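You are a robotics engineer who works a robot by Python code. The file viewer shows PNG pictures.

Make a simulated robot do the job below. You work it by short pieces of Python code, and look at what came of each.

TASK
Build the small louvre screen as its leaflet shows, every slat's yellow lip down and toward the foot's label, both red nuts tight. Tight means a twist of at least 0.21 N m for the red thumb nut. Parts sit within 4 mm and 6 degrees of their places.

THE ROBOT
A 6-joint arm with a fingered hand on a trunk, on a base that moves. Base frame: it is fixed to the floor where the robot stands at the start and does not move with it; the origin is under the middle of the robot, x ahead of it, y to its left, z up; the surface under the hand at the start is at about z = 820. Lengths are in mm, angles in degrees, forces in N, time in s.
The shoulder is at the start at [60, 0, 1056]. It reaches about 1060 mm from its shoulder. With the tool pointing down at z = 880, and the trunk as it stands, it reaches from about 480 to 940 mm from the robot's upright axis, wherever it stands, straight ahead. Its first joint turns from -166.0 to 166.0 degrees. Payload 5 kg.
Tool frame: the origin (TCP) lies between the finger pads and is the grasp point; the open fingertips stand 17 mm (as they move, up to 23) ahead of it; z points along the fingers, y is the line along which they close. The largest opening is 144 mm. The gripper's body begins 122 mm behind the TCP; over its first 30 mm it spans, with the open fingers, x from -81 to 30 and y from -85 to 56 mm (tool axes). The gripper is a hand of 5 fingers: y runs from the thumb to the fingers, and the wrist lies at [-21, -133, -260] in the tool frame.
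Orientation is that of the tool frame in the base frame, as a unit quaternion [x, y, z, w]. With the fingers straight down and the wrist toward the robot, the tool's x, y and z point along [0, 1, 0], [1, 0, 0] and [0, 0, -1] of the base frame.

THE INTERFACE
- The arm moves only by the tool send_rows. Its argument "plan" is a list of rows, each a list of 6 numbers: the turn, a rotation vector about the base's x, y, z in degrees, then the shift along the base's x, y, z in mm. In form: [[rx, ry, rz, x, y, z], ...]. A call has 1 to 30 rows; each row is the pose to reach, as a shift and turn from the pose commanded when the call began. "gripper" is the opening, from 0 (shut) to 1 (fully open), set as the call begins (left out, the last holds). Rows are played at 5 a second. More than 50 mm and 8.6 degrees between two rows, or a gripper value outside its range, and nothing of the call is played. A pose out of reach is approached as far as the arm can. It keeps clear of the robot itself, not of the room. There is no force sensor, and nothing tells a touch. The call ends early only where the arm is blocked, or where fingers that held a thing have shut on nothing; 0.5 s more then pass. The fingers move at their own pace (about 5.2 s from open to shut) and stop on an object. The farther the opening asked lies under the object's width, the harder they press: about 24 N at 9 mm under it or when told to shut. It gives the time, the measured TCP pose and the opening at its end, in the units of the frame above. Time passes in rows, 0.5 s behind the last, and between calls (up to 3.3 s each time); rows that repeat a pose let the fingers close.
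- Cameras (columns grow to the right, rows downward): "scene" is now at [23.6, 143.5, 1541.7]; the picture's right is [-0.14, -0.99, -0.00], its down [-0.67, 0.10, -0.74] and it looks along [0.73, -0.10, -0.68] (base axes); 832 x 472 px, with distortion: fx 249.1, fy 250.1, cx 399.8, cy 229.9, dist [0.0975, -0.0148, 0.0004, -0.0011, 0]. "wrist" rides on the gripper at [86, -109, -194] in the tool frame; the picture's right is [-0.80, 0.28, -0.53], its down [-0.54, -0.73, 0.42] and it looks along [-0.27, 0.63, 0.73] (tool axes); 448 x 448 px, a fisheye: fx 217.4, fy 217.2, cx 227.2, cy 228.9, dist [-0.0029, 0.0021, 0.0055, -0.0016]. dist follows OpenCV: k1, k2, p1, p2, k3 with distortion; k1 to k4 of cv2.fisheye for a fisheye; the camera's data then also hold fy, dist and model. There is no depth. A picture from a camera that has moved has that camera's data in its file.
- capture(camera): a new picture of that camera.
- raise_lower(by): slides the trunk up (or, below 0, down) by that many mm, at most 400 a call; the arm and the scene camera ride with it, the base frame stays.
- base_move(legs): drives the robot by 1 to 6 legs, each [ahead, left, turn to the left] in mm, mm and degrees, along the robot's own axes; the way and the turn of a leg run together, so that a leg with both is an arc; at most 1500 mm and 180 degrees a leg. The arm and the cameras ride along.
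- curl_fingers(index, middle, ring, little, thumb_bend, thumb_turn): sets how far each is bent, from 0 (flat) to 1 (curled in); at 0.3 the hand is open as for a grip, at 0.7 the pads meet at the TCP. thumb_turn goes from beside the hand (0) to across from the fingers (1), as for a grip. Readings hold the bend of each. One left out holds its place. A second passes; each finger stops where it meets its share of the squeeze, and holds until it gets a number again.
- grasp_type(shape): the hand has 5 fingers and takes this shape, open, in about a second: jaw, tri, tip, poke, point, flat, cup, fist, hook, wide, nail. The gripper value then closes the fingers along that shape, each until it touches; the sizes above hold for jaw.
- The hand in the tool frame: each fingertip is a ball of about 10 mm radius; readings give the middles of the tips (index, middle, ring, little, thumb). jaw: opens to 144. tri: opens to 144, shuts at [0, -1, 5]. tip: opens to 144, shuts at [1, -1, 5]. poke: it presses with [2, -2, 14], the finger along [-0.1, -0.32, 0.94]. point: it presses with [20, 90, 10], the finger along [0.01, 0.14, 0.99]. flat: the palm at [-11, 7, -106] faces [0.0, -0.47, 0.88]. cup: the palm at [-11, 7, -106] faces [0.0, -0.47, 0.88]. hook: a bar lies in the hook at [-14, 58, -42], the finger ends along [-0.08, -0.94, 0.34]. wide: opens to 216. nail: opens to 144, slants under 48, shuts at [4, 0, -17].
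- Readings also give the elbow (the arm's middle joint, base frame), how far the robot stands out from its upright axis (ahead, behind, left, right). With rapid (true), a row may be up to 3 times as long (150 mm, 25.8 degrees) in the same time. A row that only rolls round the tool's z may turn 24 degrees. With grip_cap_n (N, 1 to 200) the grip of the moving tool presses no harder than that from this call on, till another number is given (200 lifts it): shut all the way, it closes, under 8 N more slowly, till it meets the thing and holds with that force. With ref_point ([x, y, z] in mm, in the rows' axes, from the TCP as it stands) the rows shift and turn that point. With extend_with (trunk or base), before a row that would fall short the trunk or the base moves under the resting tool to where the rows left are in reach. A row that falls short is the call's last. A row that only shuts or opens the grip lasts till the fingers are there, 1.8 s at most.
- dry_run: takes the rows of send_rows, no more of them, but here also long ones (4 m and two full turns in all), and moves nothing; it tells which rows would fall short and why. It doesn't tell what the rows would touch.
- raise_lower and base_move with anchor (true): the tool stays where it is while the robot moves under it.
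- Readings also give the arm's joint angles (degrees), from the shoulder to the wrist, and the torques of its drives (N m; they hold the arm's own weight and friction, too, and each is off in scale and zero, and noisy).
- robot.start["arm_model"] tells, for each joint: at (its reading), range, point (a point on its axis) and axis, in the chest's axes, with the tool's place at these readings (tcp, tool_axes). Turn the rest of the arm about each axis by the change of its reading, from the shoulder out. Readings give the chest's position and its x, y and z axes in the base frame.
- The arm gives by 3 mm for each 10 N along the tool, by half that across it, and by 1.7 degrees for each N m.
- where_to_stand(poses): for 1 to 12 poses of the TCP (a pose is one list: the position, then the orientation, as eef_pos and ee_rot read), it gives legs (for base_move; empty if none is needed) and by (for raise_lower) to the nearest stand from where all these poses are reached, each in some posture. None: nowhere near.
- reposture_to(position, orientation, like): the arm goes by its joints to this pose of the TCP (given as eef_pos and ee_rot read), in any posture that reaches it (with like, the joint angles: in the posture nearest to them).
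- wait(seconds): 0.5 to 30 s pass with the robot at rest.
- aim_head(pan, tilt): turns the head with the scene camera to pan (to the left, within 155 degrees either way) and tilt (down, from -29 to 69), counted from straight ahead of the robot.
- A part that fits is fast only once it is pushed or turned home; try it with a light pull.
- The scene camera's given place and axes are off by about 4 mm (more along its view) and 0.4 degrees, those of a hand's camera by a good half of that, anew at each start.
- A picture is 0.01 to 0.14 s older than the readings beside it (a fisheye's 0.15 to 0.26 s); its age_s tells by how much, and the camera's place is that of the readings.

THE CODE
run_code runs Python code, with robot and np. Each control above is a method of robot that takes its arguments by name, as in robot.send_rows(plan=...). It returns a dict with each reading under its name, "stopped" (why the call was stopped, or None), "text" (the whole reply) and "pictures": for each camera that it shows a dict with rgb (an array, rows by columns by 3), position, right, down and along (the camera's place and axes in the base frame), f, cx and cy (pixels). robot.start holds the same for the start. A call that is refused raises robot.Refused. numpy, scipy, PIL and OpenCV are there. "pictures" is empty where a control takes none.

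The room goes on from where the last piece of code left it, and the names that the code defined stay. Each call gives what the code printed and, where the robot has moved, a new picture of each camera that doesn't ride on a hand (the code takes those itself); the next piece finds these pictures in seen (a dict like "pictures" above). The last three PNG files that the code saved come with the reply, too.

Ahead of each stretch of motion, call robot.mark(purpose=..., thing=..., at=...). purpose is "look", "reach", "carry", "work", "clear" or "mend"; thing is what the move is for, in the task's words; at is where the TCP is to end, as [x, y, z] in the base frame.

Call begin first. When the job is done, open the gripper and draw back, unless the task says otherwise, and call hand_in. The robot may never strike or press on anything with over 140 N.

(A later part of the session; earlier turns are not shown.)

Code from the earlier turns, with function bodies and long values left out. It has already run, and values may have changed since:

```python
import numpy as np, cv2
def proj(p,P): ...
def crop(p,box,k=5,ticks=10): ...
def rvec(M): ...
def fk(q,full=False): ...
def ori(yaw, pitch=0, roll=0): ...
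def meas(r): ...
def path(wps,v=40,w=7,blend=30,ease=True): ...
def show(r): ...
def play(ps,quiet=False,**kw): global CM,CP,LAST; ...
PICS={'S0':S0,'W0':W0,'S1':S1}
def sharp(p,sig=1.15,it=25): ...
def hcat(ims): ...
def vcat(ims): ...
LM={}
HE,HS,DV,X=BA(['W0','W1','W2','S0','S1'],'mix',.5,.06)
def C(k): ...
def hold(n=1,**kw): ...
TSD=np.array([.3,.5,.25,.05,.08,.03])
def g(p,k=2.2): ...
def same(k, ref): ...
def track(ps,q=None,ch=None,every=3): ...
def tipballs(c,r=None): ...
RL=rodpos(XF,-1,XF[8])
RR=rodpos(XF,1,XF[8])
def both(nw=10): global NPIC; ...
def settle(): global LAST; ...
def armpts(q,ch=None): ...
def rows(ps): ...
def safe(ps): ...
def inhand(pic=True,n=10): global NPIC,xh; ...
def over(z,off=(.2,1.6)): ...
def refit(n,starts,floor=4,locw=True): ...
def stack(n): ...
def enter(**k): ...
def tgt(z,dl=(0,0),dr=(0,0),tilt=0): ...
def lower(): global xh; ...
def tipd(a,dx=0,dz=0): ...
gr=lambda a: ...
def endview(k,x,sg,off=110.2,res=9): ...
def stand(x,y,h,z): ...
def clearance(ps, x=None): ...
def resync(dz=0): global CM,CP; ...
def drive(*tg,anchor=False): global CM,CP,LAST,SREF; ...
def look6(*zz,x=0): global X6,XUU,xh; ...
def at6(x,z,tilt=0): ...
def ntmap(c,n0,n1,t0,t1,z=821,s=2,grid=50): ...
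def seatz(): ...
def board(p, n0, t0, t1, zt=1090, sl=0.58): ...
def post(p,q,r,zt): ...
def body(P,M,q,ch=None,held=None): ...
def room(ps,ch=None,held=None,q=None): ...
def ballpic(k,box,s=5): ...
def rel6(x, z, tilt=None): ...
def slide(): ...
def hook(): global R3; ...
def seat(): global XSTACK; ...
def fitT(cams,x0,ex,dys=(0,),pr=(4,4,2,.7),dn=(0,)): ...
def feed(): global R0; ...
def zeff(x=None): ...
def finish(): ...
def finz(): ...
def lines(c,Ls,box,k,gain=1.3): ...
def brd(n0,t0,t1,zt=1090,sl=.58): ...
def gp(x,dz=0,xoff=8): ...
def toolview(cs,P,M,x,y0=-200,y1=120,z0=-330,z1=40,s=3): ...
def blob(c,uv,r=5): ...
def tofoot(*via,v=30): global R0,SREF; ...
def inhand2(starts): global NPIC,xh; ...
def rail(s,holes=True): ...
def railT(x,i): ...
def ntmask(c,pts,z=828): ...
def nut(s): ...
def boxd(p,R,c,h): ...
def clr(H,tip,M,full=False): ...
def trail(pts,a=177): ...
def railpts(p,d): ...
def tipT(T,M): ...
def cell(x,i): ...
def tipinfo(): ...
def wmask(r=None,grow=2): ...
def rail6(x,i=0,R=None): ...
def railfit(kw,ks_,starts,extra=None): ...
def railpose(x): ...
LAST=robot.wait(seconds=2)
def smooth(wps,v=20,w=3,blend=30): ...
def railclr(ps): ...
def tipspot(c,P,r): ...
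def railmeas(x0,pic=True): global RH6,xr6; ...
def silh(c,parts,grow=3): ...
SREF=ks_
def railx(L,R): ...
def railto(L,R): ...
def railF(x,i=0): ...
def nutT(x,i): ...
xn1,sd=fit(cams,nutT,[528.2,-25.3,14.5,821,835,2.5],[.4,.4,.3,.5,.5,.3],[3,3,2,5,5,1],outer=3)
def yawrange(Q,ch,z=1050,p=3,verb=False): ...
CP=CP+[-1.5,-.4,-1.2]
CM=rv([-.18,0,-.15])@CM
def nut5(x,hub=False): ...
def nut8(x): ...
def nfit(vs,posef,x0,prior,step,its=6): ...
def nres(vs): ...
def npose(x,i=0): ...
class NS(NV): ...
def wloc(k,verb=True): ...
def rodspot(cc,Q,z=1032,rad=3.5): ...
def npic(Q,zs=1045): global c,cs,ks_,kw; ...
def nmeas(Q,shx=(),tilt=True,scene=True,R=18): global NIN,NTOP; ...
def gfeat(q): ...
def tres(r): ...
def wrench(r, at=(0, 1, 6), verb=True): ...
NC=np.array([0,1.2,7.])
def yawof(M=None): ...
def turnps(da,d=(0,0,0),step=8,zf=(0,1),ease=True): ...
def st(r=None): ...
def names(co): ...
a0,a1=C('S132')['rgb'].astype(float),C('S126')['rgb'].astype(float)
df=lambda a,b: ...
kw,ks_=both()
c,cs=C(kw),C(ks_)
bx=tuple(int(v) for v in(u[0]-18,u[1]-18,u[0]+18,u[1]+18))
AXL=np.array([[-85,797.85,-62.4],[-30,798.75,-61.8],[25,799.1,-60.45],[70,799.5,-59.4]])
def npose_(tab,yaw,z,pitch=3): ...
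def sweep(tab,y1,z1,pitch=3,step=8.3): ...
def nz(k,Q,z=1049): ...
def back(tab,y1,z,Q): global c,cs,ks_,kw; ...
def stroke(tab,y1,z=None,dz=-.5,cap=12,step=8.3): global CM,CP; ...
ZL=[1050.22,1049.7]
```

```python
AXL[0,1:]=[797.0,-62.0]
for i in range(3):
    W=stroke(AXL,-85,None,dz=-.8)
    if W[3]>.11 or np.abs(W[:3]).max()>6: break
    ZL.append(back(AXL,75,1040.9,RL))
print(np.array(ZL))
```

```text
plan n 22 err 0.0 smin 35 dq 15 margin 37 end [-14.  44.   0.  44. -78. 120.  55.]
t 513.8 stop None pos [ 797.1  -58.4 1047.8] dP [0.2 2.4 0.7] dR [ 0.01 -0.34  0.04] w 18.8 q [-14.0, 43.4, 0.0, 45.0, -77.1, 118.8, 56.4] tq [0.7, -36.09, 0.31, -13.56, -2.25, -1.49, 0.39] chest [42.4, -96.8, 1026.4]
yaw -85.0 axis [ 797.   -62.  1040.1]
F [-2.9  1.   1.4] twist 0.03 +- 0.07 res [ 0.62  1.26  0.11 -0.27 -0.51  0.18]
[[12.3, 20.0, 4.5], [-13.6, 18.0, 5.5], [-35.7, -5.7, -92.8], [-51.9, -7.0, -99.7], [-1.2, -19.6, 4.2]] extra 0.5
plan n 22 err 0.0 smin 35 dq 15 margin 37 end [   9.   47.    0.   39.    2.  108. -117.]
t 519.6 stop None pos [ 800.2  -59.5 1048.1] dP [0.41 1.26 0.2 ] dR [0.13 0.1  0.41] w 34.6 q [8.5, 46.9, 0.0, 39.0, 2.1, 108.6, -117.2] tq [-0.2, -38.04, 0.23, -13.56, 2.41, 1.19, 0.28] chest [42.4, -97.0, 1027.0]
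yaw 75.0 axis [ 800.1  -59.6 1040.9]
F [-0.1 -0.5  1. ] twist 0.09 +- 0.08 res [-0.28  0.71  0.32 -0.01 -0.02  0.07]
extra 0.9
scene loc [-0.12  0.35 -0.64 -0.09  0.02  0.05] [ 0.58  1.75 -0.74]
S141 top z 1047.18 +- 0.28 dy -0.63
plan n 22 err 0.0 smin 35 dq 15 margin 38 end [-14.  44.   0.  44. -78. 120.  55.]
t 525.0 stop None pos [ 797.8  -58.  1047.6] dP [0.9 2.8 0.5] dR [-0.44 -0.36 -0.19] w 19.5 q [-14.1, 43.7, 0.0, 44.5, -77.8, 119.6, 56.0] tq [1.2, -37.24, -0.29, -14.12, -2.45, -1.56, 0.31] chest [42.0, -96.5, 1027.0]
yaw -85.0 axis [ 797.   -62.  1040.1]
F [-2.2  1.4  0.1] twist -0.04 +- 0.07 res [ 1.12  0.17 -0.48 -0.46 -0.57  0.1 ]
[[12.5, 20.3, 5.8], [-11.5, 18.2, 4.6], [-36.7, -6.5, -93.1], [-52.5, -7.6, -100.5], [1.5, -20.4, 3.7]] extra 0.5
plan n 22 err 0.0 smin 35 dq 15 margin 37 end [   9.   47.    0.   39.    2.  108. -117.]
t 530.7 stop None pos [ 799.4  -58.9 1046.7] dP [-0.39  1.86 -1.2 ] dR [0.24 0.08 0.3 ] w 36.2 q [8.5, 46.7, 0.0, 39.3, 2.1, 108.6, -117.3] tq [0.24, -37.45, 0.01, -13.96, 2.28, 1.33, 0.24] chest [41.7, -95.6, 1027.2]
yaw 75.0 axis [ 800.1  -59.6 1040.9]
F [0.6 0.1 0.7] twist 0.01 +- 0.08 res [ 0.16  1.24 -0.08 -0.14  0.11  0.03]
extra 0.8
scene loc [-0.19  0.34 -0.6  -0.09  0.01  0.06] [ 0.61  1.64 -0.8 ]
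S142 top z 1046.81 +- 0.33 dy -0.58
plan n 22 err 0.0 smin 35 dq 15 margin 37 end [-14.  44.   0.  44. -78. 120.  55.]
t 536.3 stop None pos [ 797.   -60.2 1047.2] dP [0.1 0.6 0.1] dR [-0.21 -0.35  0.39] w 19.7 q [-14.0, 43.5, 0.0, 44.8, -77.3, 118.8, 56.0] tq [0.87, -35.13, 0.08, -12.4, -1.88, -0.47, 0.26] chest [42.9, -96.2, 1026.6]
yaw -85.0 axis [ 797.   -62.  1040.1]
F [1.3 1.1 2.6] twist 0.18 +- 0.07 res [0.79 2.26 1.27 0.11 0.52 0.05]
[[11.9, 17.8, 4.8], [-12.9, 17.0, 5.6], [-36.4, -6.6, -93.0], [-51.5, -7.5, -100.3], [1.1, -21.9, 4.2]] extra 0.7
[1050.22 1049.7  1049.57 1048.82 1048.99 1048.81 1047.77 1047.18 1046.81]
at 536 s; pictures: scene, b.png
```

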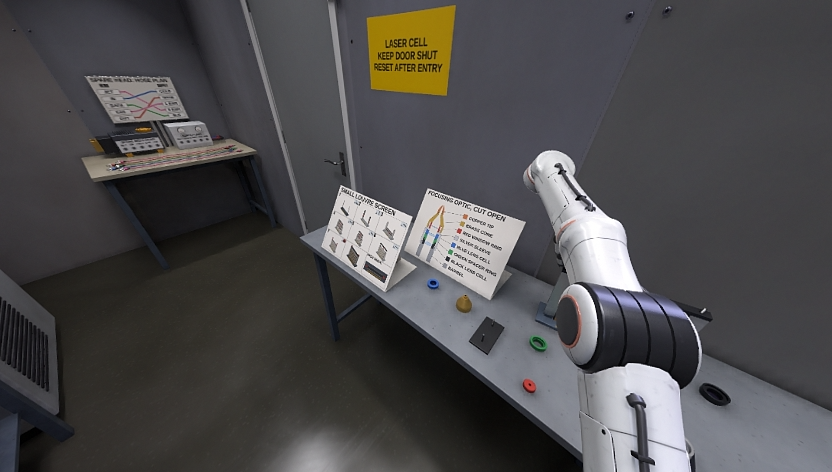

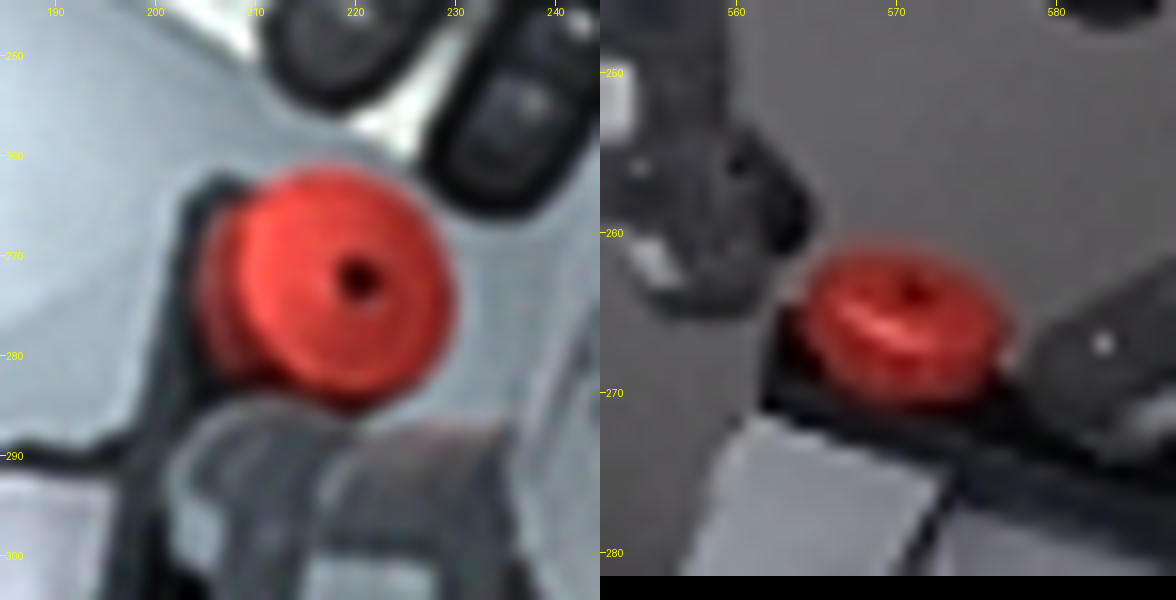

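```python
def avgw(n=3,first=True):
    rs=([LAST] if first else [])+[settle() for _ in range(n)]
    for r in rs: print(r['joint torques'])
    a=dict(rs[-1]); a['joint torques']=np.mean([r['joint torques'] for r in rs],0); return wrench(a),a
W,rT=avgw(2)
kw,ks_=both(); same(ks_,SREF); c,cs=C(kw),C(ks_)
hcat([crop(g(sharp(C('W133')),3.5),(185,245,245,305),10),crop(g(sharp(c),3.5),(185,245,245,305),10)]).save('b.png')
hcat([crop(g(sharp(C('W%d'%k)),1.8),(200,254,236,290),6) for k in range(134,143)]).save('a.png')
```

```text
[0.87, -35.13, 0.08, -12.4, -1.88, -0.47, 0.26]
[0.76, -34.8, -0.12, -11.98, -1.73, -0.3, 0.15]
[0.58, -34.9, -0.06, -11.99, -1.68, -0.29, 0.2]
F [1.9 1.  3. ] twist 0.15 +- 0.07 res [ 0.65  2.47  1.55  0.22  0.64 -0.01]
at 537 s; pictures: scene, b.png, a.png
```

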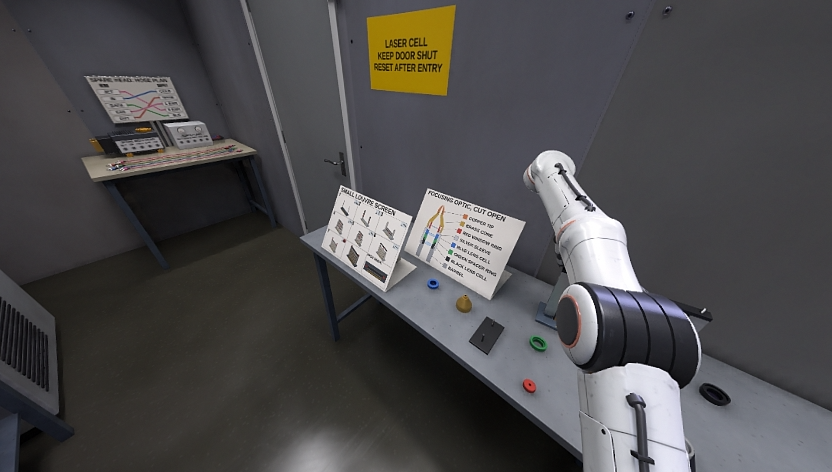

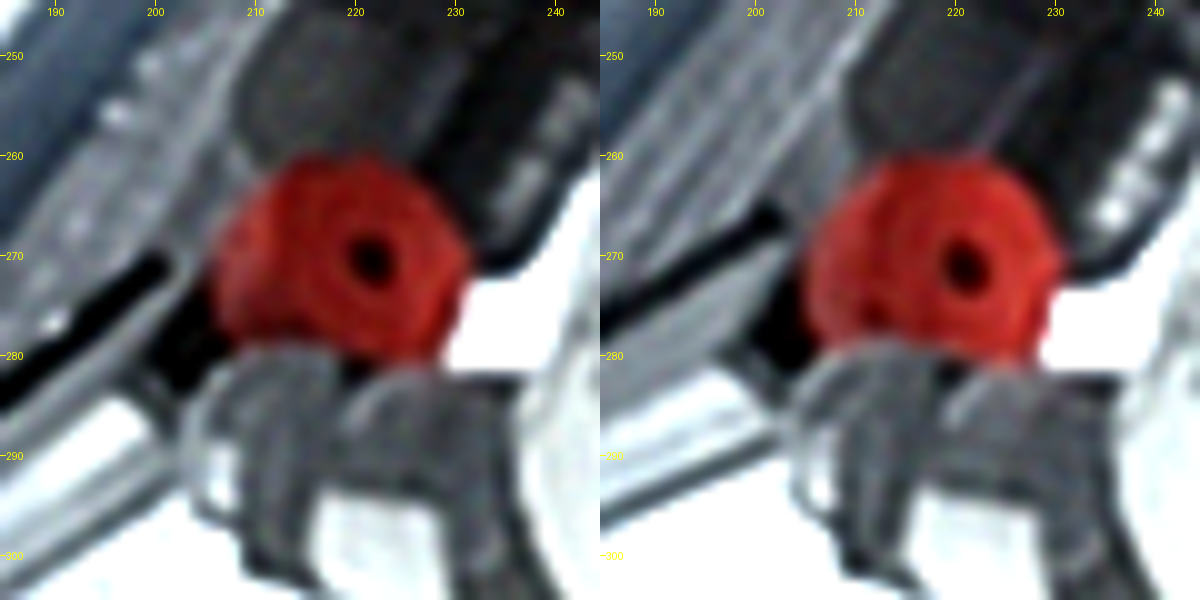

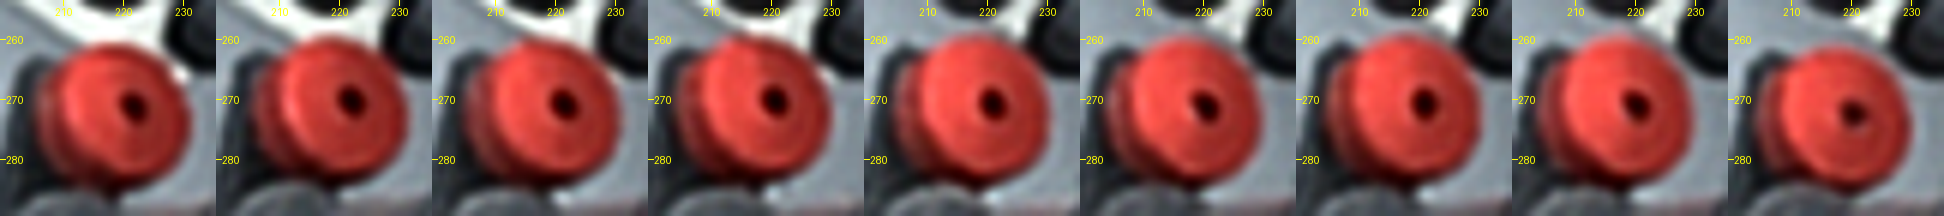

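```python
ps=[(CP,CM)]+sweep(AXL,30,1039.2,pitch=2); safe(ps)
robot.mark(purpose='work',thing='red nut',at=[float(v) for v in ps[-1][0]])
r=play(ps,gripper=0.24); st()
kw,ks_=both(4); same(ks_,SREF); c,cs=C(kw),C(ks_); i1=hcat([crop(g(sharp(c),1.8),(185,245,245,305),8),crop(g(cs,1.6),bx,13)])
ps=[(CP,CM)]*2+sweep(AXL,0,1039.0,pitch=2,step=5); safe(ps)
robot.mark(purpose='work',thing='red nut',at=[float(v) for v in ps[-1][0]])
r=play(ps,gripper=0.0,grip_cap_n=200); st(); print(r['fingertips'])
W,rT=avgw(1)
kw,ks_=both(); same(ks_,SREF); c,cs=C(kw),C(ks_); vcat([i1,hcat([crop(g(sharp(c),1.8),(185,245,245,305),8),crop(g(cs,1.6),bx,13)])]).save('b.png')
df(cs['rgb'].astype(float),a0).save('a.png')
```

```text
plan n 16 err 0.0 smin 36 dq 16 margin 42 end [  6.  23.   0.  77.  13.  58. -64.]
t 541.8 stop None pos [ 799.5  -61.3 1046.3] dP [ 1.54 -0.22  0.15] dR [-0.01  0.23  0.16] w 35.2 q [5.6, 23.3, 0.0, 76.8, 12.6, 58.6, -63.7] tq [0.46, -31.36, 0.11, -15.45, 1.65, -0.6, 0.2] chest [42.8, -96.7, 1026.6]
yaw 30.0 axis [ 799.21  -60.36 1039.2 ]
F [-0.1 -0.1  0.9] twist 0.0 +- 0.07 res [ 0.39  1.23  0.37  0.05  0.1  -0.02]
plan n 9 err 0.0 smin 63 dq 10 margin 62 end [ -1.  17.   0.  85. -13.  45.  -9.]
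t 545.1 stop None pos [ 797.5  -60.1 1045.3] dP [ 0.    0.96 -0.65] dR [ 0.47 -0.27  0.66] w 17.5 q [-0.9, 17.4, 0.0, 85.2, -11.6, 44.3, -10.8] tq [1.8, -32.25, 0.2, -16.94, -0.11, -2.08, 0.25] chest [42.8, -96.4, 1026.5]
yaw 0.0 axis [ 798.94  -61.06 1039.  ]
F [ 0.8  2.2 -2. ] twist 0.18 +- 0.08 res [ 1.73 -1.66 -0.64 -0.4  -0.19  0.04]
[[13.1, 16.7, 4.5], [-12.3, 17.7, 4.8], [-36.5, -6.1, -92.9], [-53.3, -7.8, -100.6], [-5.2, -21.7, 2.7]]
[1.8, -32.25, 0.2, -16.94, -0.11, -2.08, 0.25]
[1.88, -30.91, 0.02, -17.55, -0.08, -1.96, 0.33]
F [ 0.6  2.1 -1.7] twist 0.23 +- 0.08 res [ 1.77 -0.98 -0.94 -0.38 -0.13  0.08]
at 546 s; pictures: scene, b.png, a.png
```

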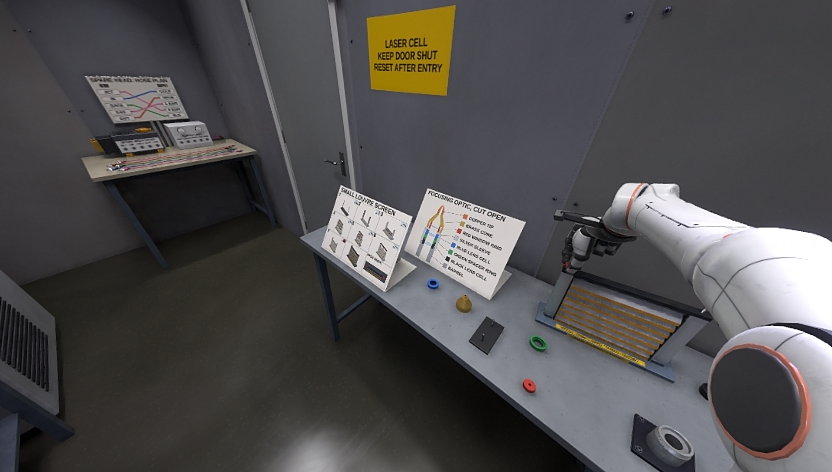

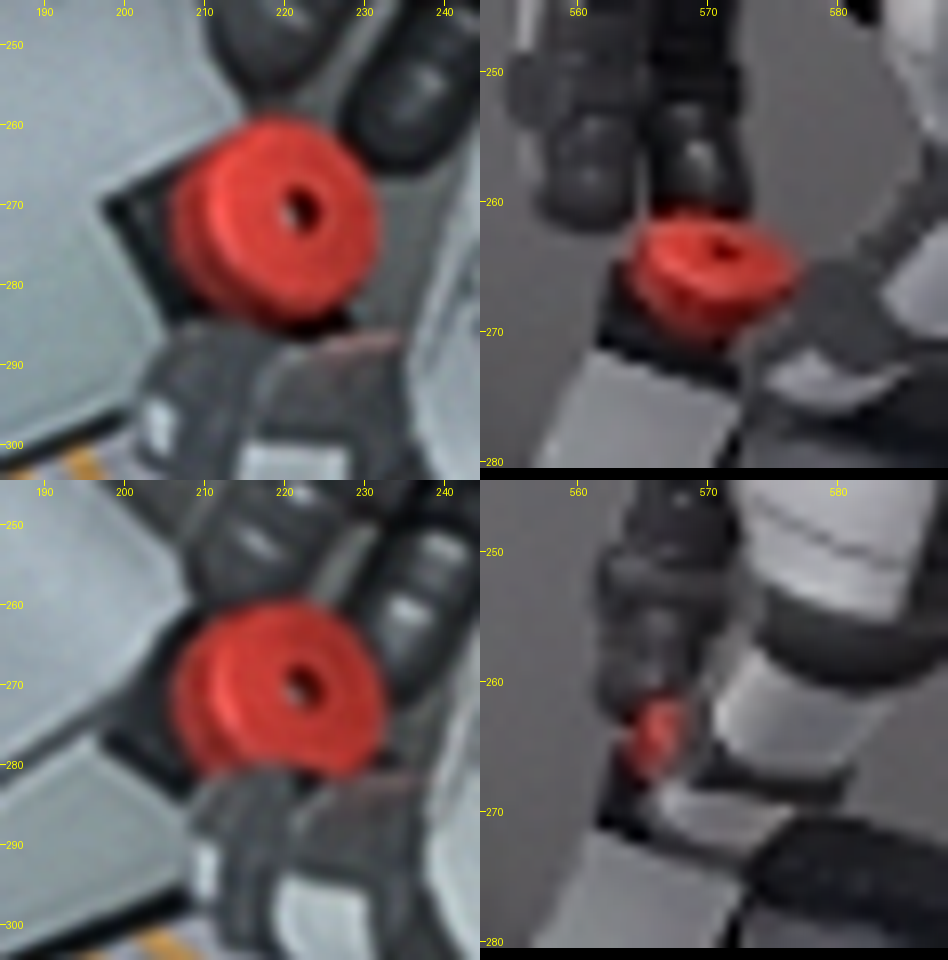

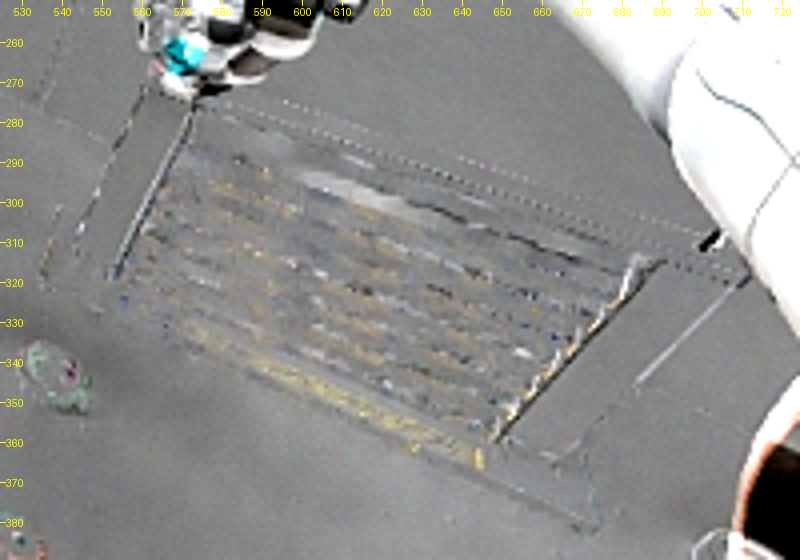

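```python
ps=sweep(AXL,-20,1038.8,pitch=2,step=5); safe(ps)
robot.mark(purpose='work',thing='red nut',at=[float(v) for v in ps[-1][0]])
r=play(ps); st(); print(r['fingertips'],r['bend'])
W,rT=avgw(2); print(LAST['fingertips']); show(LAST)
kw,ks_=both(); same(ks_,SREF); c,cs=C(kw),C(ks_); hcat([crop(g(sharp(c),1.8),(185,245,245,305),8),crop(g(cs,1.6),bx,13)]).save('b.png')
```

```text
plan n 5 err 0.0 smin 63 dq 9 margin 62 end [ -6.  18.   0.  84. -37.  52.  25.]
t 547.0 stop None pos [ 797.6  -60.1 1045.5] dP [ 0.14  0.96 -0.25] dR [ 0.06 -0.23  0.31] w 17.3 q [-6.3, 18.2, 0.0, 84.1, -37.0, 51.1, 25.0] tq [2.46, -30.11, -0.04, -14.94, -1.26, -1.39, 0.21] chest [42.7, -96.2, 1026.6]
yaw -20.0 axis [ 798.81  -61.55 1038.8 ]
F [0.4 3.  1.3] twist 0.21 +- 0.07 res [ 2.39  0.61  1.16 -0.54  0.36 -0.  ]
[[13.1, 16.7, 4.5], [-13.9, 18.2, 5.1], [-36.5, -6.1, -92.9], [-53.3, -7.8, -100.6], [-0.9, -20.7, 3.7]] [0.67, 0.65, 1.0, 1.0, 0.64, 1.0]
[2.46, -30.11, -0.04, -14.94, -1.26, -1.39, 0.21]
[2.43, -29.53, -0.06, -15.35, -1.31, -1.2, 0.26]
[2.23, -29.92, 0.22, -15.48, -1.26, -1.35, 0.31]
F [0.4 3.  1.1] twist 0.27 +- 0.07 res [ 2.3   0.86  0.83 -0.55  0.43  0.04]
[[13.1, 16.7, 4.5], [-13.9, 18.2, 5.1], [-36.5, -6.1, -92.9], [-53.3, -7.8, -100.6], [0.2, -20.4, 4.3]]
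t 548.1 stop None pos [ 797.4  -60.3 1045.5] dP [-0.06  0.76 -0.25] dR [ 0.06 -0.23  0.21] w 17.3 q [-6.3, 18.2, 0.0, 84.1, -37.1, 51.3, 24.9] tq [2.23, -29.92, 0.22, -15.48, -1.26, -1.35, 0.31] chest [42.6, -96.3, 1026.6]
at 548 s; pictures: scene, b.png
```

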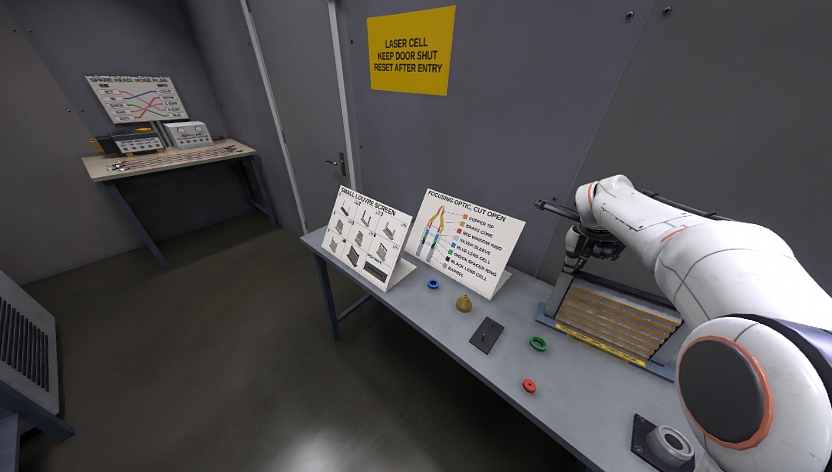

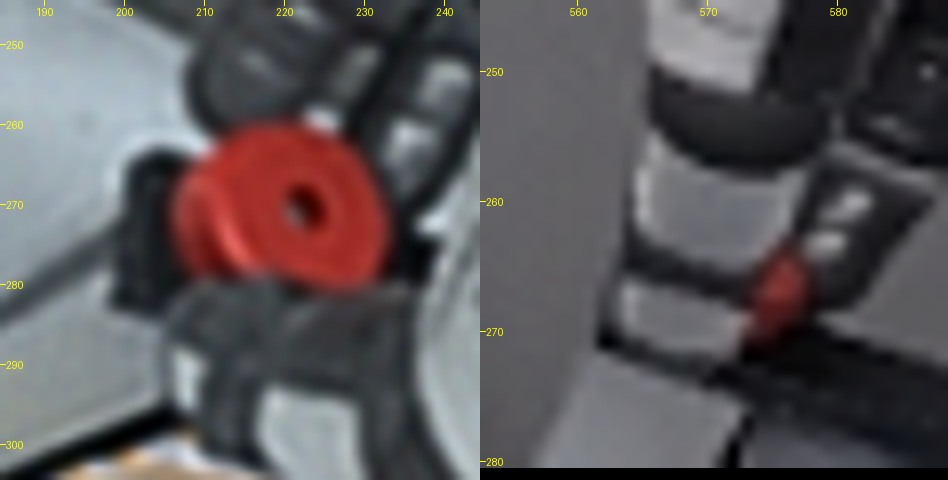

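```python
for k in('W124','W127','W134','W144','W145','W146'):
    DV.pop(k,None); cc=wloc(k,False); cc=wloc(k,False); r_=PICS[k]['r']; P_,M_=meas(r_)
    print(k,'yaw',yawof(PICS[k]['CM']).round(),'cam-cmd',cc['TP']-PICS[k]['CP'],rvec(cc['TM']@PICS[k]['CM'].T),'meas-cmd',P_-PICS[k]['CP'],rvec(M_@PICS[k]['CM'].T))
def w6(dt,r,at=(0,1,6)):
    q=np.array(r['joint angles']); P,M,pts,axs=fk(q,True); p=P+M@np.array(at,float); J=-np.c_[np.cross(axs,p-pts)/1000,axs]; Ji=np.linalg.inv(J); return Ji@dt,np.sqrt((Ji**2)@TSD**2),Ji[5]
for k in('W143','W145','W146'): print(k,w6(tres(PICS[k]['r']),PICS[k]['r']))
print(w6(tres(rT),rT))
```

```text
W124 yaw 0.0 cam-cmd [-2.19 -1.96 -1.06] [ 0.05 -0.08 -0.22] meas-cmd [-1.6 -0.4 -1.1] [-0.16 -0.08 -0.17]
W127 yaw 70.0 cam-cmd [ 0.15 -1.93  2.21] [0.55 0.21 0.03] meas-cmd [ 0.78  0.86 -0.3 ] [0.17 0.14 0.31]
W134 yaw 75.0 cam-cmd [-1.1  -2.41  3.53] [ 0.97 -0.11  0.  ] meas-cmd [ 1.    0.51 -0.33] [ 0.47 -0.01  0.06]
W144 yaw 30.0 cam-cmd [ 0.05 -0.62  0.34] [-0.18  0.11  0.13] meas-cmd [ 1.54 -0.22  0.15] [-0.01  0.23  0.16]
W145 yaw 0.0 cam-cmd [ 0.36 -0.95  0.27] [ 0.62 -0.08  0.79] meas-cmd [ 0.    0.66 -0.35] [ 0.31 -0.27  0.65]
W146 yaw -20.0 cam-cmd [0.68 0.77 0.8 ] [ 0.05 -0.03  0.23] meas-cmd [-0.06  0.76 -0.25] [ 0.06 -0.23  0.21]
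W143 (array([-0.67, -0.17,  2.47,  0.21, -0.79,  0.59]), array([3.27, 0.94, 0.99, 0.18, 0.91, 0.48]), array([-0.  ,  0.71, -1.18, -0.81,  1.48, -0.32]))
W145 (array([-4.04,  2.2 , -2.55, -0.01, -1.41,  0.14]), array([1.76, 0.56, 0.57, 0.17, 0.51, 0.12]), array([-0.26, -0.06,  0.08, -1.29, -0.02,  2.  ]))
W146 (array([-0.46,  2.49,  0.8 ,  0.11, -0.22,  0.4 ]), array([1.76, 0.58, 0.56, 0.17, 0.5 , 0.14]), array([-0.25,  0.13, -0.18, -1.06,  0.63,  1.4 ]))
(array([ 0.11,  2.86,  1.07,  0.04, -0.11,  0.31]), array([1.76, 0.58, 0.56, 0.17, 0.5 , 0.14]), array([-0.25,  0.13, -0.18, -1.06,  0.63,  1.4 ]))
at 548 s; pictures: none, as the robot has not moved
```

```python
AXT=AXL.copy(); AXT[:,2]+=.5
ps=sweep(AXT,-35,1039.0,pitch=2,step=5); safe(ps)
robot.mark(purpose='work',thing='red nut',at=[float(v) for v in ps[-1][0]])
r=play(ps); st(); print(r['fingertips'],r['bend'])
W,rT=avgw(1); print(LAST['fingertips']); show(LAST)
kw,ks_=both(); same(ks_,SREF); DV.pop(kw,None); wloc(kw,False); c=wloc(kw,False); cs=C(ks_); print(c['TP']-CP,rvec(c['TM']@CM.T)); hcat([crop(g(sharp(c),1.8),(185,245,245,305),8),crop(g(cs,1.6),bx,13)]).save('b.png')
```

```text
plan n 5 err 0.0 smin 66 dq 5 margin 63 end [-10.  21.   0.  80. -50.  63.  42.]
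t 549.3 stop None pos [ 798.   -59.8 1046.2] dP [0.59 0.69 0.25] dR [-0.07 -0.01  0.69] w 17.0 q [-9.7, 21.1, 0.0, 80.0, -50.0, 62.7, 41.3] tq [0.35, -31.1, 0.23, -15.76, -1.43, -1.19, 0.5] chest [42.8, -96.3, 1026.6]
yaw -35.0 axis [ 798.59  -61.32 1039.  ]
F [-0.5  0.4  0.1] twist 0.35 +- 0.07 res [ 0.27  0.42 -0.06 -0.11  0.22  0.28]
[[13.1, 16.7, 4.5], [-13.3, 17.2, 5.4], [-36.5, -6.1, -92.9], [-53.3, -7.8, -100.6], [-3.5, -20.0, 4.2]] [0.66, 0.66, 1.0, 1.0, 0.64, 1.0]
[0.35, -31.1, 0.23, -15.76, -1.43, -1.19, 0.5]
[0.4, -31.4, -0.22, -15.78, -1.11, -1.17, 0.42]
F [-0.2  0.   0.1] twist 0.31 +- 0.07 res [ 0.3   0.27 -0.07  0.05  0.23  0.24]
[[13.1, 16.7, 4.5], [-12.3, 18.0, 4.4], [-36.5, -6.1, -92.9], [-53.3, -7.8, -100.6], [-1.9, -21.0, 3.6]]
t 549.8 stop None pos [ 797.9  -60.2 1046. ] dP [0.49 0.29 0.05] dR [-0.12  0.09  0.69] w 17.6 q [-9.6, 21.1, 0.0, 80.0, -49.9, 62.7, 41.1] tq [0.4, -31.4, -0.22, -15.78, -1.11, -1.17, 0.42] chest [42.7, -96.5, 1026.6]
[2.28 1.23 0.78] [-0.03  0.52  1.  ]
at 550 s; pictures: scene, b.png
```

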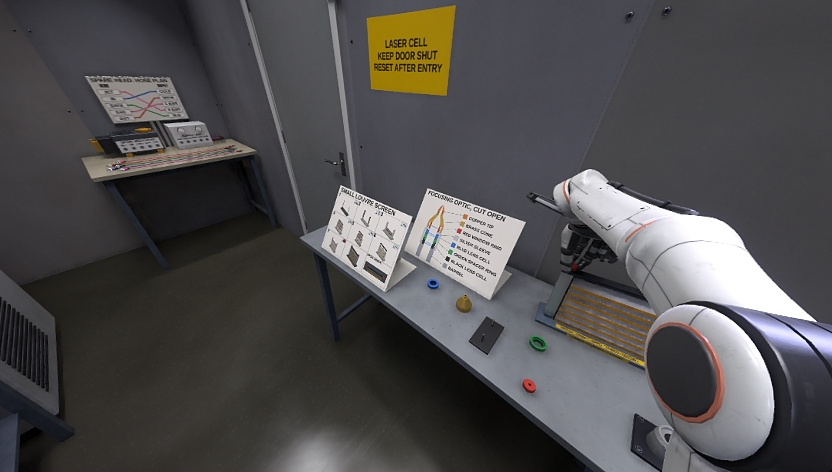

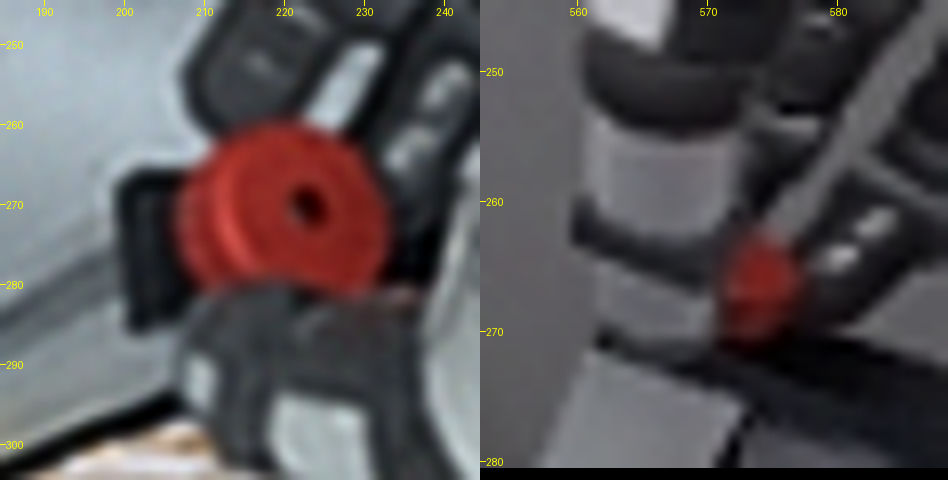

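```python
robot.mark(purpose='clear',thing='red nut',at=[float(v) for v in CP+[0,0,30]])
cL=c; rL=rT
r=hold(1,gripper=0.29); st()
kw,ks_=both(); same(ks_,SREF); DV.pop(kw,None); wloc(kw,False); c=wloc(kw,False); cs=C(ks_)
print('give',cL['TP']-c['TP'],rvec(cL['TM']@c['TM'].T),rvec(cL['TM']@c['TM'].T)[2]/1.7, 'by readings',rvec(meas(rL)[1]@meas(r)[1].T)/1.7)
print(np.array(rL['joint torques'])-r['joint torques'])
hcat([crop(g(sharp(c),1.8),(185,245,245,305),8),crop(g(cs,1.6),bx,13)]).save('b.png')
N1=xn1[:2]+[.2,0]
for yaw in(20,35,50,65,80,-35,-50):
    M=ori(yaw,3); G=np.r_[N1-(M@[0,.8,6])[:2],840.5]
    ps=path([(CP+[0,0,32],None),(CP+[-70,10,32],None),(G+[0,0,50],M),(G,M)],v=20,w=5); print('yaw',yaw); qs=track(ps,every=5); room(ps)
```

```text
t 551.5 stop None pos [ 797.7  -59.9 1046.2] dP [0.29 0.59 0.25] dR [-0.01  0.14  0.28] w 42.8 q [-9.8, 21.3, 0.0, 79.7, -50.3, 63.3, 41.4] tq [0.13, -31.34, 0.13, -15.26, -1.31, -1.39, 0.16] chest [42.6, -96.4, 1026.6]
yaw -35.0 axis [ 798.59  -61.32 1039.  ]
F [0.1 0.1 0.6] twist -0.06 +- 0.07 res [ 0.05  0.25  0.43  0.03  0.01 -0.06]
give [ 0.49  0.02 -0.05] [0.03 0.06 0.7 ] 0.41123883704457925 by readings [-0.06 -0.03  0.24]
[ 0.24  0.09 -0.12 -0.51  0.04  0.21  0.3 ]
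yaw 20
0 [ 797.  -60. 1056.] [-10.  21.   0.  79. -50.  65.  40.] err 0.0 dq 1.0 smin 67
5 [ 726.  -50. 1070.] [-12.   9.   0.  92. -51.  64.  43.] err 0.0 dq 4.0 smin 74
10 [ 653.  -41. 1008.] [ -9.  -4.   0. 116. -38.  39.  32.] err 0.0 dq 5.0 smin 51
15 [582. -32. 942.] [ -5. -11.   0. 133.  -5.  21.  -6.] err 0.0 dq 12.0 smin 26
20 [528. -26. 868.] [  0. -10.   0. 145.  58.  17. -81.] err 0.0 dq 10.0 smin 22
22 [528. -26. 840.] [   0.   -6.    0.  146.   79.   15. -102.] err 0.0 dq 7.0 smin 19
{'wall': (93, 0, 5), 'upL': (9, 0, 1), 'barrel': (141, 22, 12), 'scr': (23, 0, 2)}
yaw 35
0 [ 797.  -60. 1056.] [-10.  21.   0.  79. -50.  65.  40.] err 0.0 dq 1.0 smin 67
5 [ 725.  -50. 1070.] [-12.   9.   0.  93. -51.  63.  43.] err 0.0 dq 5.0 smin 74
10 [ 653.  -41. 1008.] [ -7.  -4.   0. 116. -29.  36.  21.] err 0.0 dq 7.0 smin 47
15 [582. -33. 942.] [ -0. -10.   0. 132.  22.  25. -45.] err 0.0 dq 17.0 smin 31
20 [528. -26. 868.] [   6.   -6.    0.  141.   57.   32. -103.] err 0.0 dq 6.0 smin 43
22 [528. -26. 840.] [   6.   -2.    0.  142.   66.   30. -113.] err 0.0 dq 3.0 smin 40
{'wall': (93, 0, 5), 'upL': (9, 0, 1), 'barrel': (141, 22, 16), 'scr': (23, 0, 2)}
yaw 50
0 [ 797.  -60. 1056.] [-10.  21.   0.  79. -50.  65.  40.] err 0.0 dq 1.0 smin 67
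5 [ 726.  -50. 1071.] [-12.   9.   0.  92. -51.  63.  43.] err 0.0 dq 4.0 smin 74
10 [ 666.  -43. 1020.] [ -7.  -3.   0. 113. -28.  38.  19.] err 0.0 dq 7.0 smin 50
15 [608. -36. 965.] [  0.  -7.   0. 126.  18.  29. -43.] err 0.0 dq 14.0 smin 37
20 [550. -29. 911.] [  8.  -6.   0. 133.  43.  42. -99.] err 0.0 dq 9.0 smin 56
25 [528. -26. 840.] [  10.    2.    0.  137.   54.   43. -124.] err 0.0 dq 2.0 smin 59
{'wall': (93, 0, 5), 'upL': (9, 0, 1), 'barrel': (137, 25, 40), 'scr': (23, 0, 2)}
yaw 65
0 [ 797.  -60. 1056.] [-10.  21.   0.  79. -50.  65.  40.] err 0.0 dq 1.0 smin 67
5 [ 727.  -51. 1072.] [-12.   9.   0.  92. -51.  64.  42.] err 0.0 dq 4.0 smin 74
10 [ 675.  -44. 1029.] [ -7.  -2.   0. 111. -27.  39.  17.] err 0.0 dq 8.0 smin 51
15 [626. -38. 982.] [  1.  -6.   0. 122.  16.  32. -42.] err 0.0 dq 13.0 smin 41
20 [576. -32. 936.] [  8.  -4.   0. 127.  38.  45. -95.] err 0.0 dq 8.0 smin 60
25 [532. -27. 884.] [  11.    3.    0.  128.   37.   60. -127.] err 0.0 dq 5.0 smin 82
28 [528. -26. 840.] [  11.    8.    0.  130.   43.   56. -133.] err 0.0 dq 1.0 smin 76
{'wall': (93, 0, 5), 'upL': (9, 0, 1), 'barrel': (126, 28, 40), 'scr': (23, 0, 2)}
yaw 80
0 [ 797.  -60. 1056.] [-10.  21.   0.  79. -50.  65.  40.] err 0.0 dq 1.0 smin 67
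5 [ 728.  -51. 1073.] [-12.   9.   0.  92. -51.  64.  42.] err 0.0 dq 4.0 smin 74
10 [ 682.  -45. 1035.] [ -6.  -1.   0. 109. -27.  40.  15.] err 0.0 dq 8.0 smin 53
15 [639. -40. 995.] [  1.  -4.   0. 118.  14.  34. -42.] err 0.0 dq 13.0 smin 45
20 [596. -35. 954.] [  8.  -2.   0. 122.  34.  48. -92.] err 0.0 dq 8.0 smin 63
25 [553. -29. 914.] [  11.    4.    0.  122.   32.   64. -124.] err 0.0 dq 6.0 smin 87
30 [528. -26. 848.] [  11.   12.    0.  123.   31.   67. -142.] err 0.0 dq 2.0 smin 93
31 [528. -26. 840.] [  11.   13.    0.  123.   32.   67. -142.] err 0.0 dq 1.0 smin 92
{'wall': (93, 0, 5), 'upL': (9, 0, 1), 'barrel': (122, 31, 40), 'scr': (23, 0, 2)}
yaw -35
0 [ 797.  -60. 1056.] [-10.  21.   0.  79. -50.  65.  40.] err 0.0 dq 1.0 smin 67
5 [ 726.  -50. 1070.] [-12.   9.   0.  92. -52.  65.  44.] err 0.0 dq 4.0 smin 74
10 [ 653.  -41. 1008.] [-16.   0.   0. 111. -56.  57.  58.] err 0.0 dq 4.0 smin 73
15 [582. -32. 942.] [-20.  -6.   0. 128. -63.  51.  74.] err 0.0 dq 3.0 smin 67
20 [528. -25. 868.] [-25.  -5.   0. 140. -72.  46.  95.] err 0.0 dq 5.0 smin 61
22 [528. -25. 840.] [-25.  -2.   0. 141. -77.  44. 102.] err 0.0 dq 2.0 smin 58
{'wall': (93, 0, 5), 'upL': (9, 0, 1), 'barrel': (133, 22, 10), 'scr': (23, 0, 2)}
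yaw -50
0 [ 797.  -60. 1056.] [-10.  21.   0.  79. -50.  65.  40.] err 0.0 dq 1.0 smin 67
5 [ 726.  -50. 1070.] [-12.   9.   0.  92. -52.  65.  44.] err 0.0 dq 4.0 smin 74
10 [ 653.  -41. 1008.] [-17.   2.   0. 110. -59.  62.  63.] err 0.0 dq 4.0 smin 78
15 [582. -32. 942.] [-23.  -2.   0. 124. -65.  62.  81.] err 0.0 dq 4.0 smin 80
20 [528. -25. 868.] [-28.  -0.   0. 135. -70.  60. 100.] err 0.0 dq 4.0 smin 79
22 [528. -24. 840.] [-28.   3.   0. 136. -72.  57. 106.] err 0.0 dq 2.0 smin 75
{'wall': (93, 0, 5), 'upL': (9, 0, 1), 'barrel': (137, 22, 6), 'scr': (23, 0, 2)}
at 552 s; pictures: scene, b.png
```

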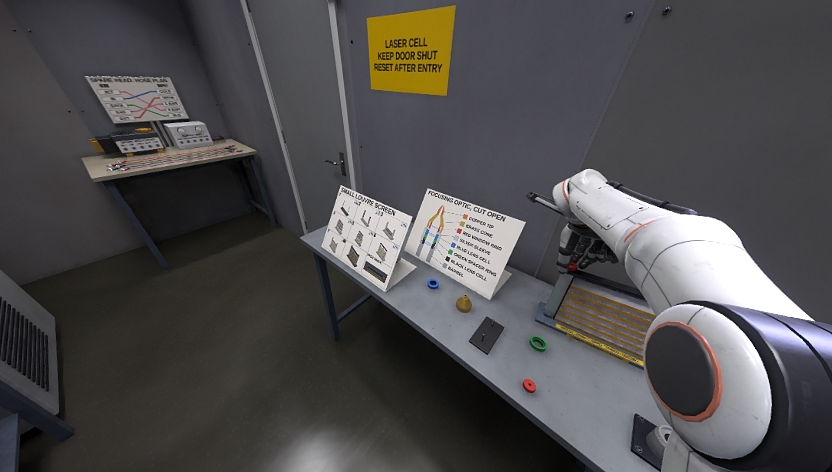

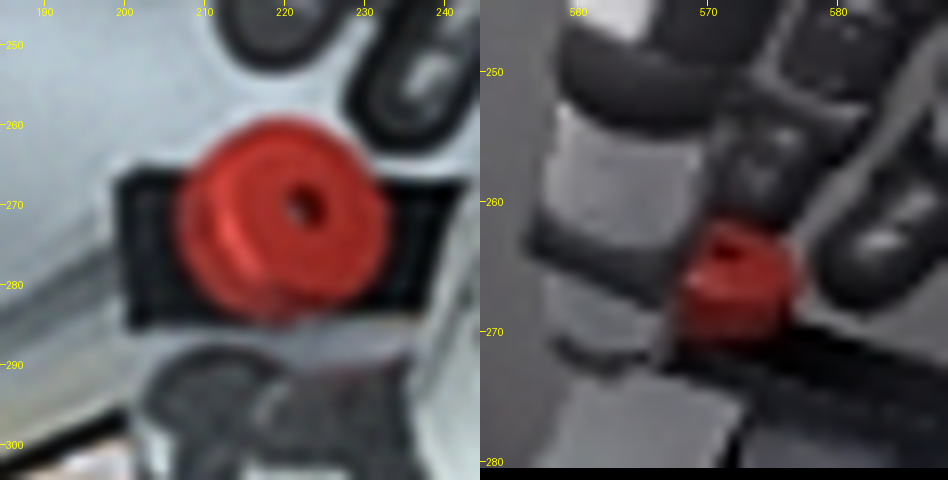

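```python
N1=np.array([528.6,-25.4]); M=ori(45,3); G=np.r_[N1-(M@[0,.8,6])[:2],840.5]+[.4,.9,0]
robot.mark(purpose='reach',thing='red nut',at=[float(v) for v in G])
ps=smooth([(CP+[0,0,36],None),(CP+[-70,10,34],ori(-25,2)),(G+[0,0,50],M),(G,M)],v=24,w=6,blend=25); safe(ps); room(ps)
for P_,M_ in ps[:7]: print(P_)
play(ps); r0=settle(); st()
LM['nut1']['gone']=True
kw,ks_=both(); same(ks_,SREF); c,cs=C(kw),C(ks_); print(kw,DV[kw],c['TP'],rvec(c['TM']@CM.T)); print(tipballs(c))
NIN=np.array([0,.7,c['TP'][2]-838.5]); nmeas(N1)
u=proj(cs,np.r_[N1,835])[0].astype(int); bx=tuple(int(v) for v in(u[0]-18,u[1]-18,u[0]+18,u[1]+18))
hcat([crop(g(sharp(c),1.8),(185,245,245,305),10),crop(g(cs,1.6),bx,16)]).save('b.png')
```

```text
plan n 22 err 0.0 smin 38 dq 16 margin 8 end [   8.    1.    0.  139.   58.   39. -120.]
{'foc': (149, 0, 0), 'wall': (93, 0, 5), 'upL': (7, 0, 1), 'barrel': (142, 21, 16), 'scr': (18, 0, 2)}
[ 797.41  -60.49 1050.58]
[ 797.41  -60.49 1062.13]
[ 791.12  -59.59 1074.09]
[ 775.51  -57.36 1080.97]
[ 753.    -54.15 1080.68]
[ 731.72  -51.17 1076.32]
[ 713.07  -48.68 1065.84]
t 557.1 stop None pos [528.3 -25.2 840.3] dP [ 0.09  0.09 -0.2 ] dR [-0.04  0.26  0.08] w 42.8 q [8.3, 1.1, 0.0, 138.3, 57.9, 39.0, -119.7] tq [-0.55, -18.31, 0.28, -11.34, 1.36, 1.4, 0.16] chest [41.8, -97.1, 1026.8]
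yaw 45.0 axis [529.32 -24.18 833.57]
F [-0.1  0.3  0. ] twist 0.0 +- 0.07 res [ 0.51  0.33  0.12  0.05 -0.   -0.04]
W149 [ 0.01 -0.4  -0.2  -0.05 -0.   -0.1 ] [528.52 -25.39 840.22] [-0.16  0.18 -0.04]
[[542.48   4.36 836.81]
 [559.29 -11.07 836.95]
 [544.22 -59.63 918.47]
 [554.52 -73.38 927.26]
 [505.98 -47.62 834.39]]
wrist off [-0.35 -0.33] z 838.5 tilt [ 1.05 -3.33] [1.23 1.21] e 0.7 NIN [-0.05 -0.51  1.66]
scene off [ 0.68 -0.46] tilt [-1.75 -2.32] [2.08 2.17] e 0.8
both [  0.33  -0.36 838.32] [array([[ 0.37, -0.06]]), array([[-0.07,  0.16]])] in hand [-0.55 -0.06  1.9 ]
at 558 s; pictures: scene, a.png, b.png
```

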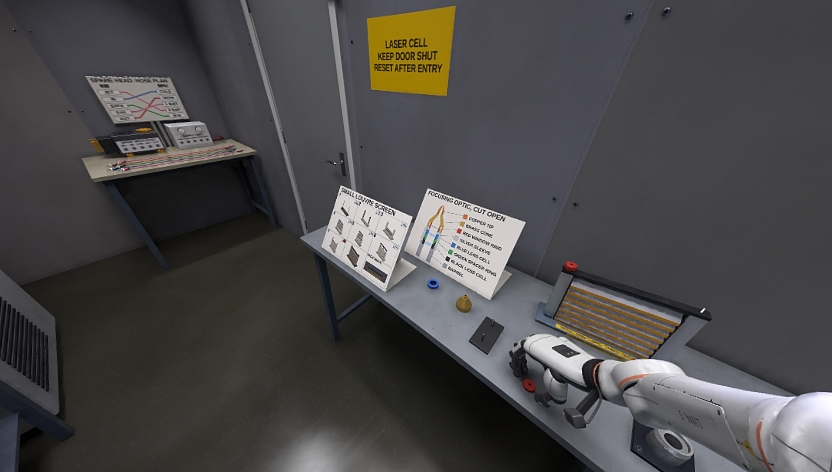

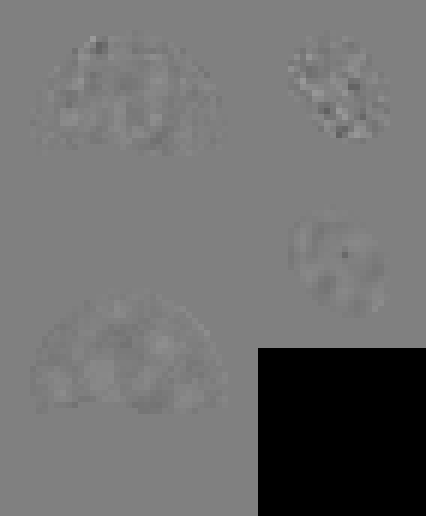

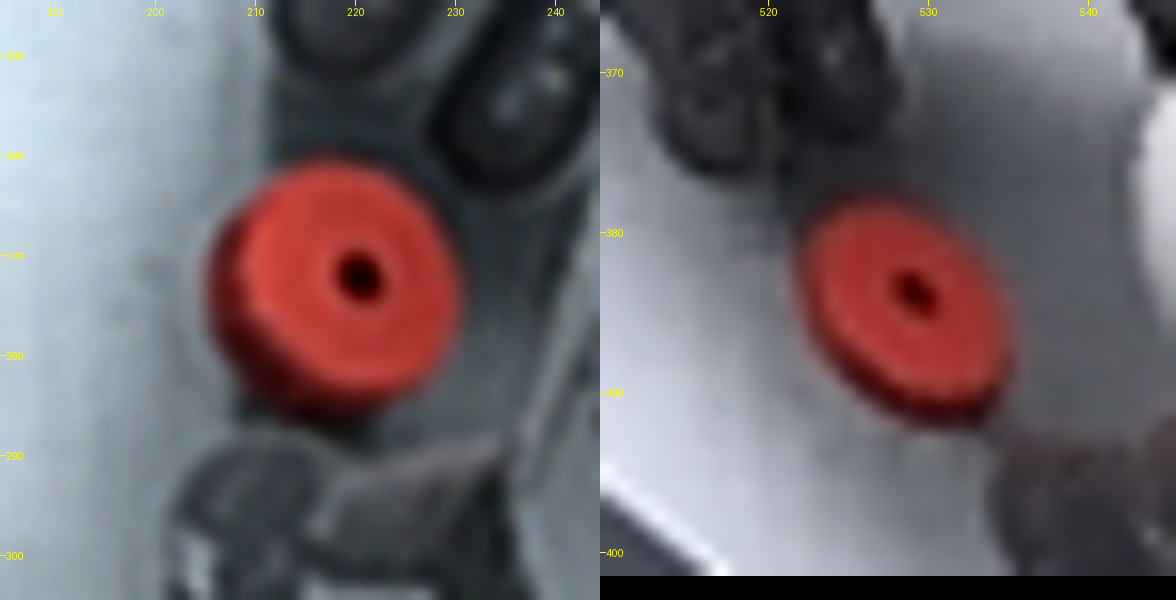

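```python
M=ori(45,1); G=CP+[-.3,-.4,-.9]
robot.mark(purpose='reach',thing='red nut',at=[float(v) for v in G])
r=play([(G,M)]*4,gripper=0.03,grip_cap_n=12); st(); print(r['fingertips'])
kw,ks_=both(); same(ks_,SREF); c,cs=C(kw),C(ks_); print(kw,DV[kw],c['TP'],rvec(c['TM']@CM.T)); print(tipballs(c))
NIN=np.array([0,.7,c['TP'][2]-838.5]); nmeas(N1)
hcat([crop(g(sharp(c),1.8),(185,245,245,305),10),crop(g(cs,1.6),bx,16)]).save('b.png')
for y_ in(45,50,55):
    M1=ori(y_,1); T=np.r_[RR[:2],1071]
    ps=smooth([(CP+[0,0,40],None),([680,-215,1078],M1),(T+[0,0,7],M1),(T,M1)],v=26,w=5,blend=45)
    try: safe(ps); room(ps)
    except AssertionError as e: print(e)
```

```text
t 558.8 stop None pos [528.3 -25.9 839.1] dP [ 0.39 -0.21 -0.5 ] dR [ 0.13 -0.26  0.08] w 20.8 q [7.2, 1.3, 0.0, 137.5, 54.9, 37.9, -115.6] tq [0.05, -17.41, -0.03, -11.18, 1.41, 1.29, 0.17] chest [41.8, -97.0, 1026.8]
yaw 45.0 axis [528.85 -24.75 832.62]
F [-0.2 -0.4  0.2] twist -0.06 +- 0.07 res [-0.02  0.47 -0.08  0.    0.11 -0.05]
[[12.0, 19.0, 6.4], [-11.6, 18.5, 4.2], [-34.9, -10.2, -84.0], [-50.7, -11.0, -93.1], [-0.7, -20.9, 3.0]]
W150 [ 0.18 -0.53 -0.28 -0.07  0.03 -0.18] [528.25 -26.12 839.06] [ 0.06 -0.04 -0.  ]
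[[533.28  -4.12 833.02]
 [549.59 -21.19 835.2 ]
 [544.62 -59.13 922.85]
 [555.1  -70.99 931.93]
 [514.01 -41.35 835.67]]
wrist off [0.5  0.47] z 838.5 tilt [ 0.62 -4.26] [1.42 1.17] e 0.9 NIN [0.24 1.44 0.57]
scene off [1.28 0.66] tilt [-2.07 -4.34] [3.71 3.  ] e 1.0
both [  1.6    0.56 837.51] [array([[ 0.26, -0.05]]), array([[-0.05,  0.11]])] in hand [-0.47  2.26  1.59]
plan n 23 err 0.0 smin 41 dq 8 margin 10 end [  29.   42.    0.   44.    6.  100. -106.]
{'wall': (40, 22, 10), 'upL': (109, 10, 6), 'upR': (18, 22, 2), 'barrel': (121, 8, 2), 'scr': (38, 22, 0)}
plan n 23 err 0.0 smin 33 dq 9 margin 10 end [  29.   46.    0.   37.    3.  107. -112.]
{'wall': (40, 22, 10), 'upL': (110, 10, 6), 'upR': (18, 22, 2), 'barrel': (121, 8, 2), 'scr': (38, 22, 0)}
plan n 23 err 0.0 smin 21 dq 10 margin 10 end [  29.   52.    0.   27.   -1.  116. -118.]
{'wall': (40, 22, 10), 'upL': (111, 10, 6), 'upR': (18, 22, 2), 'barrel': (120, 8, 2), 'scr': (38, 22, 0)}
at 559 s; pictures: scene, a.png, b.png
```

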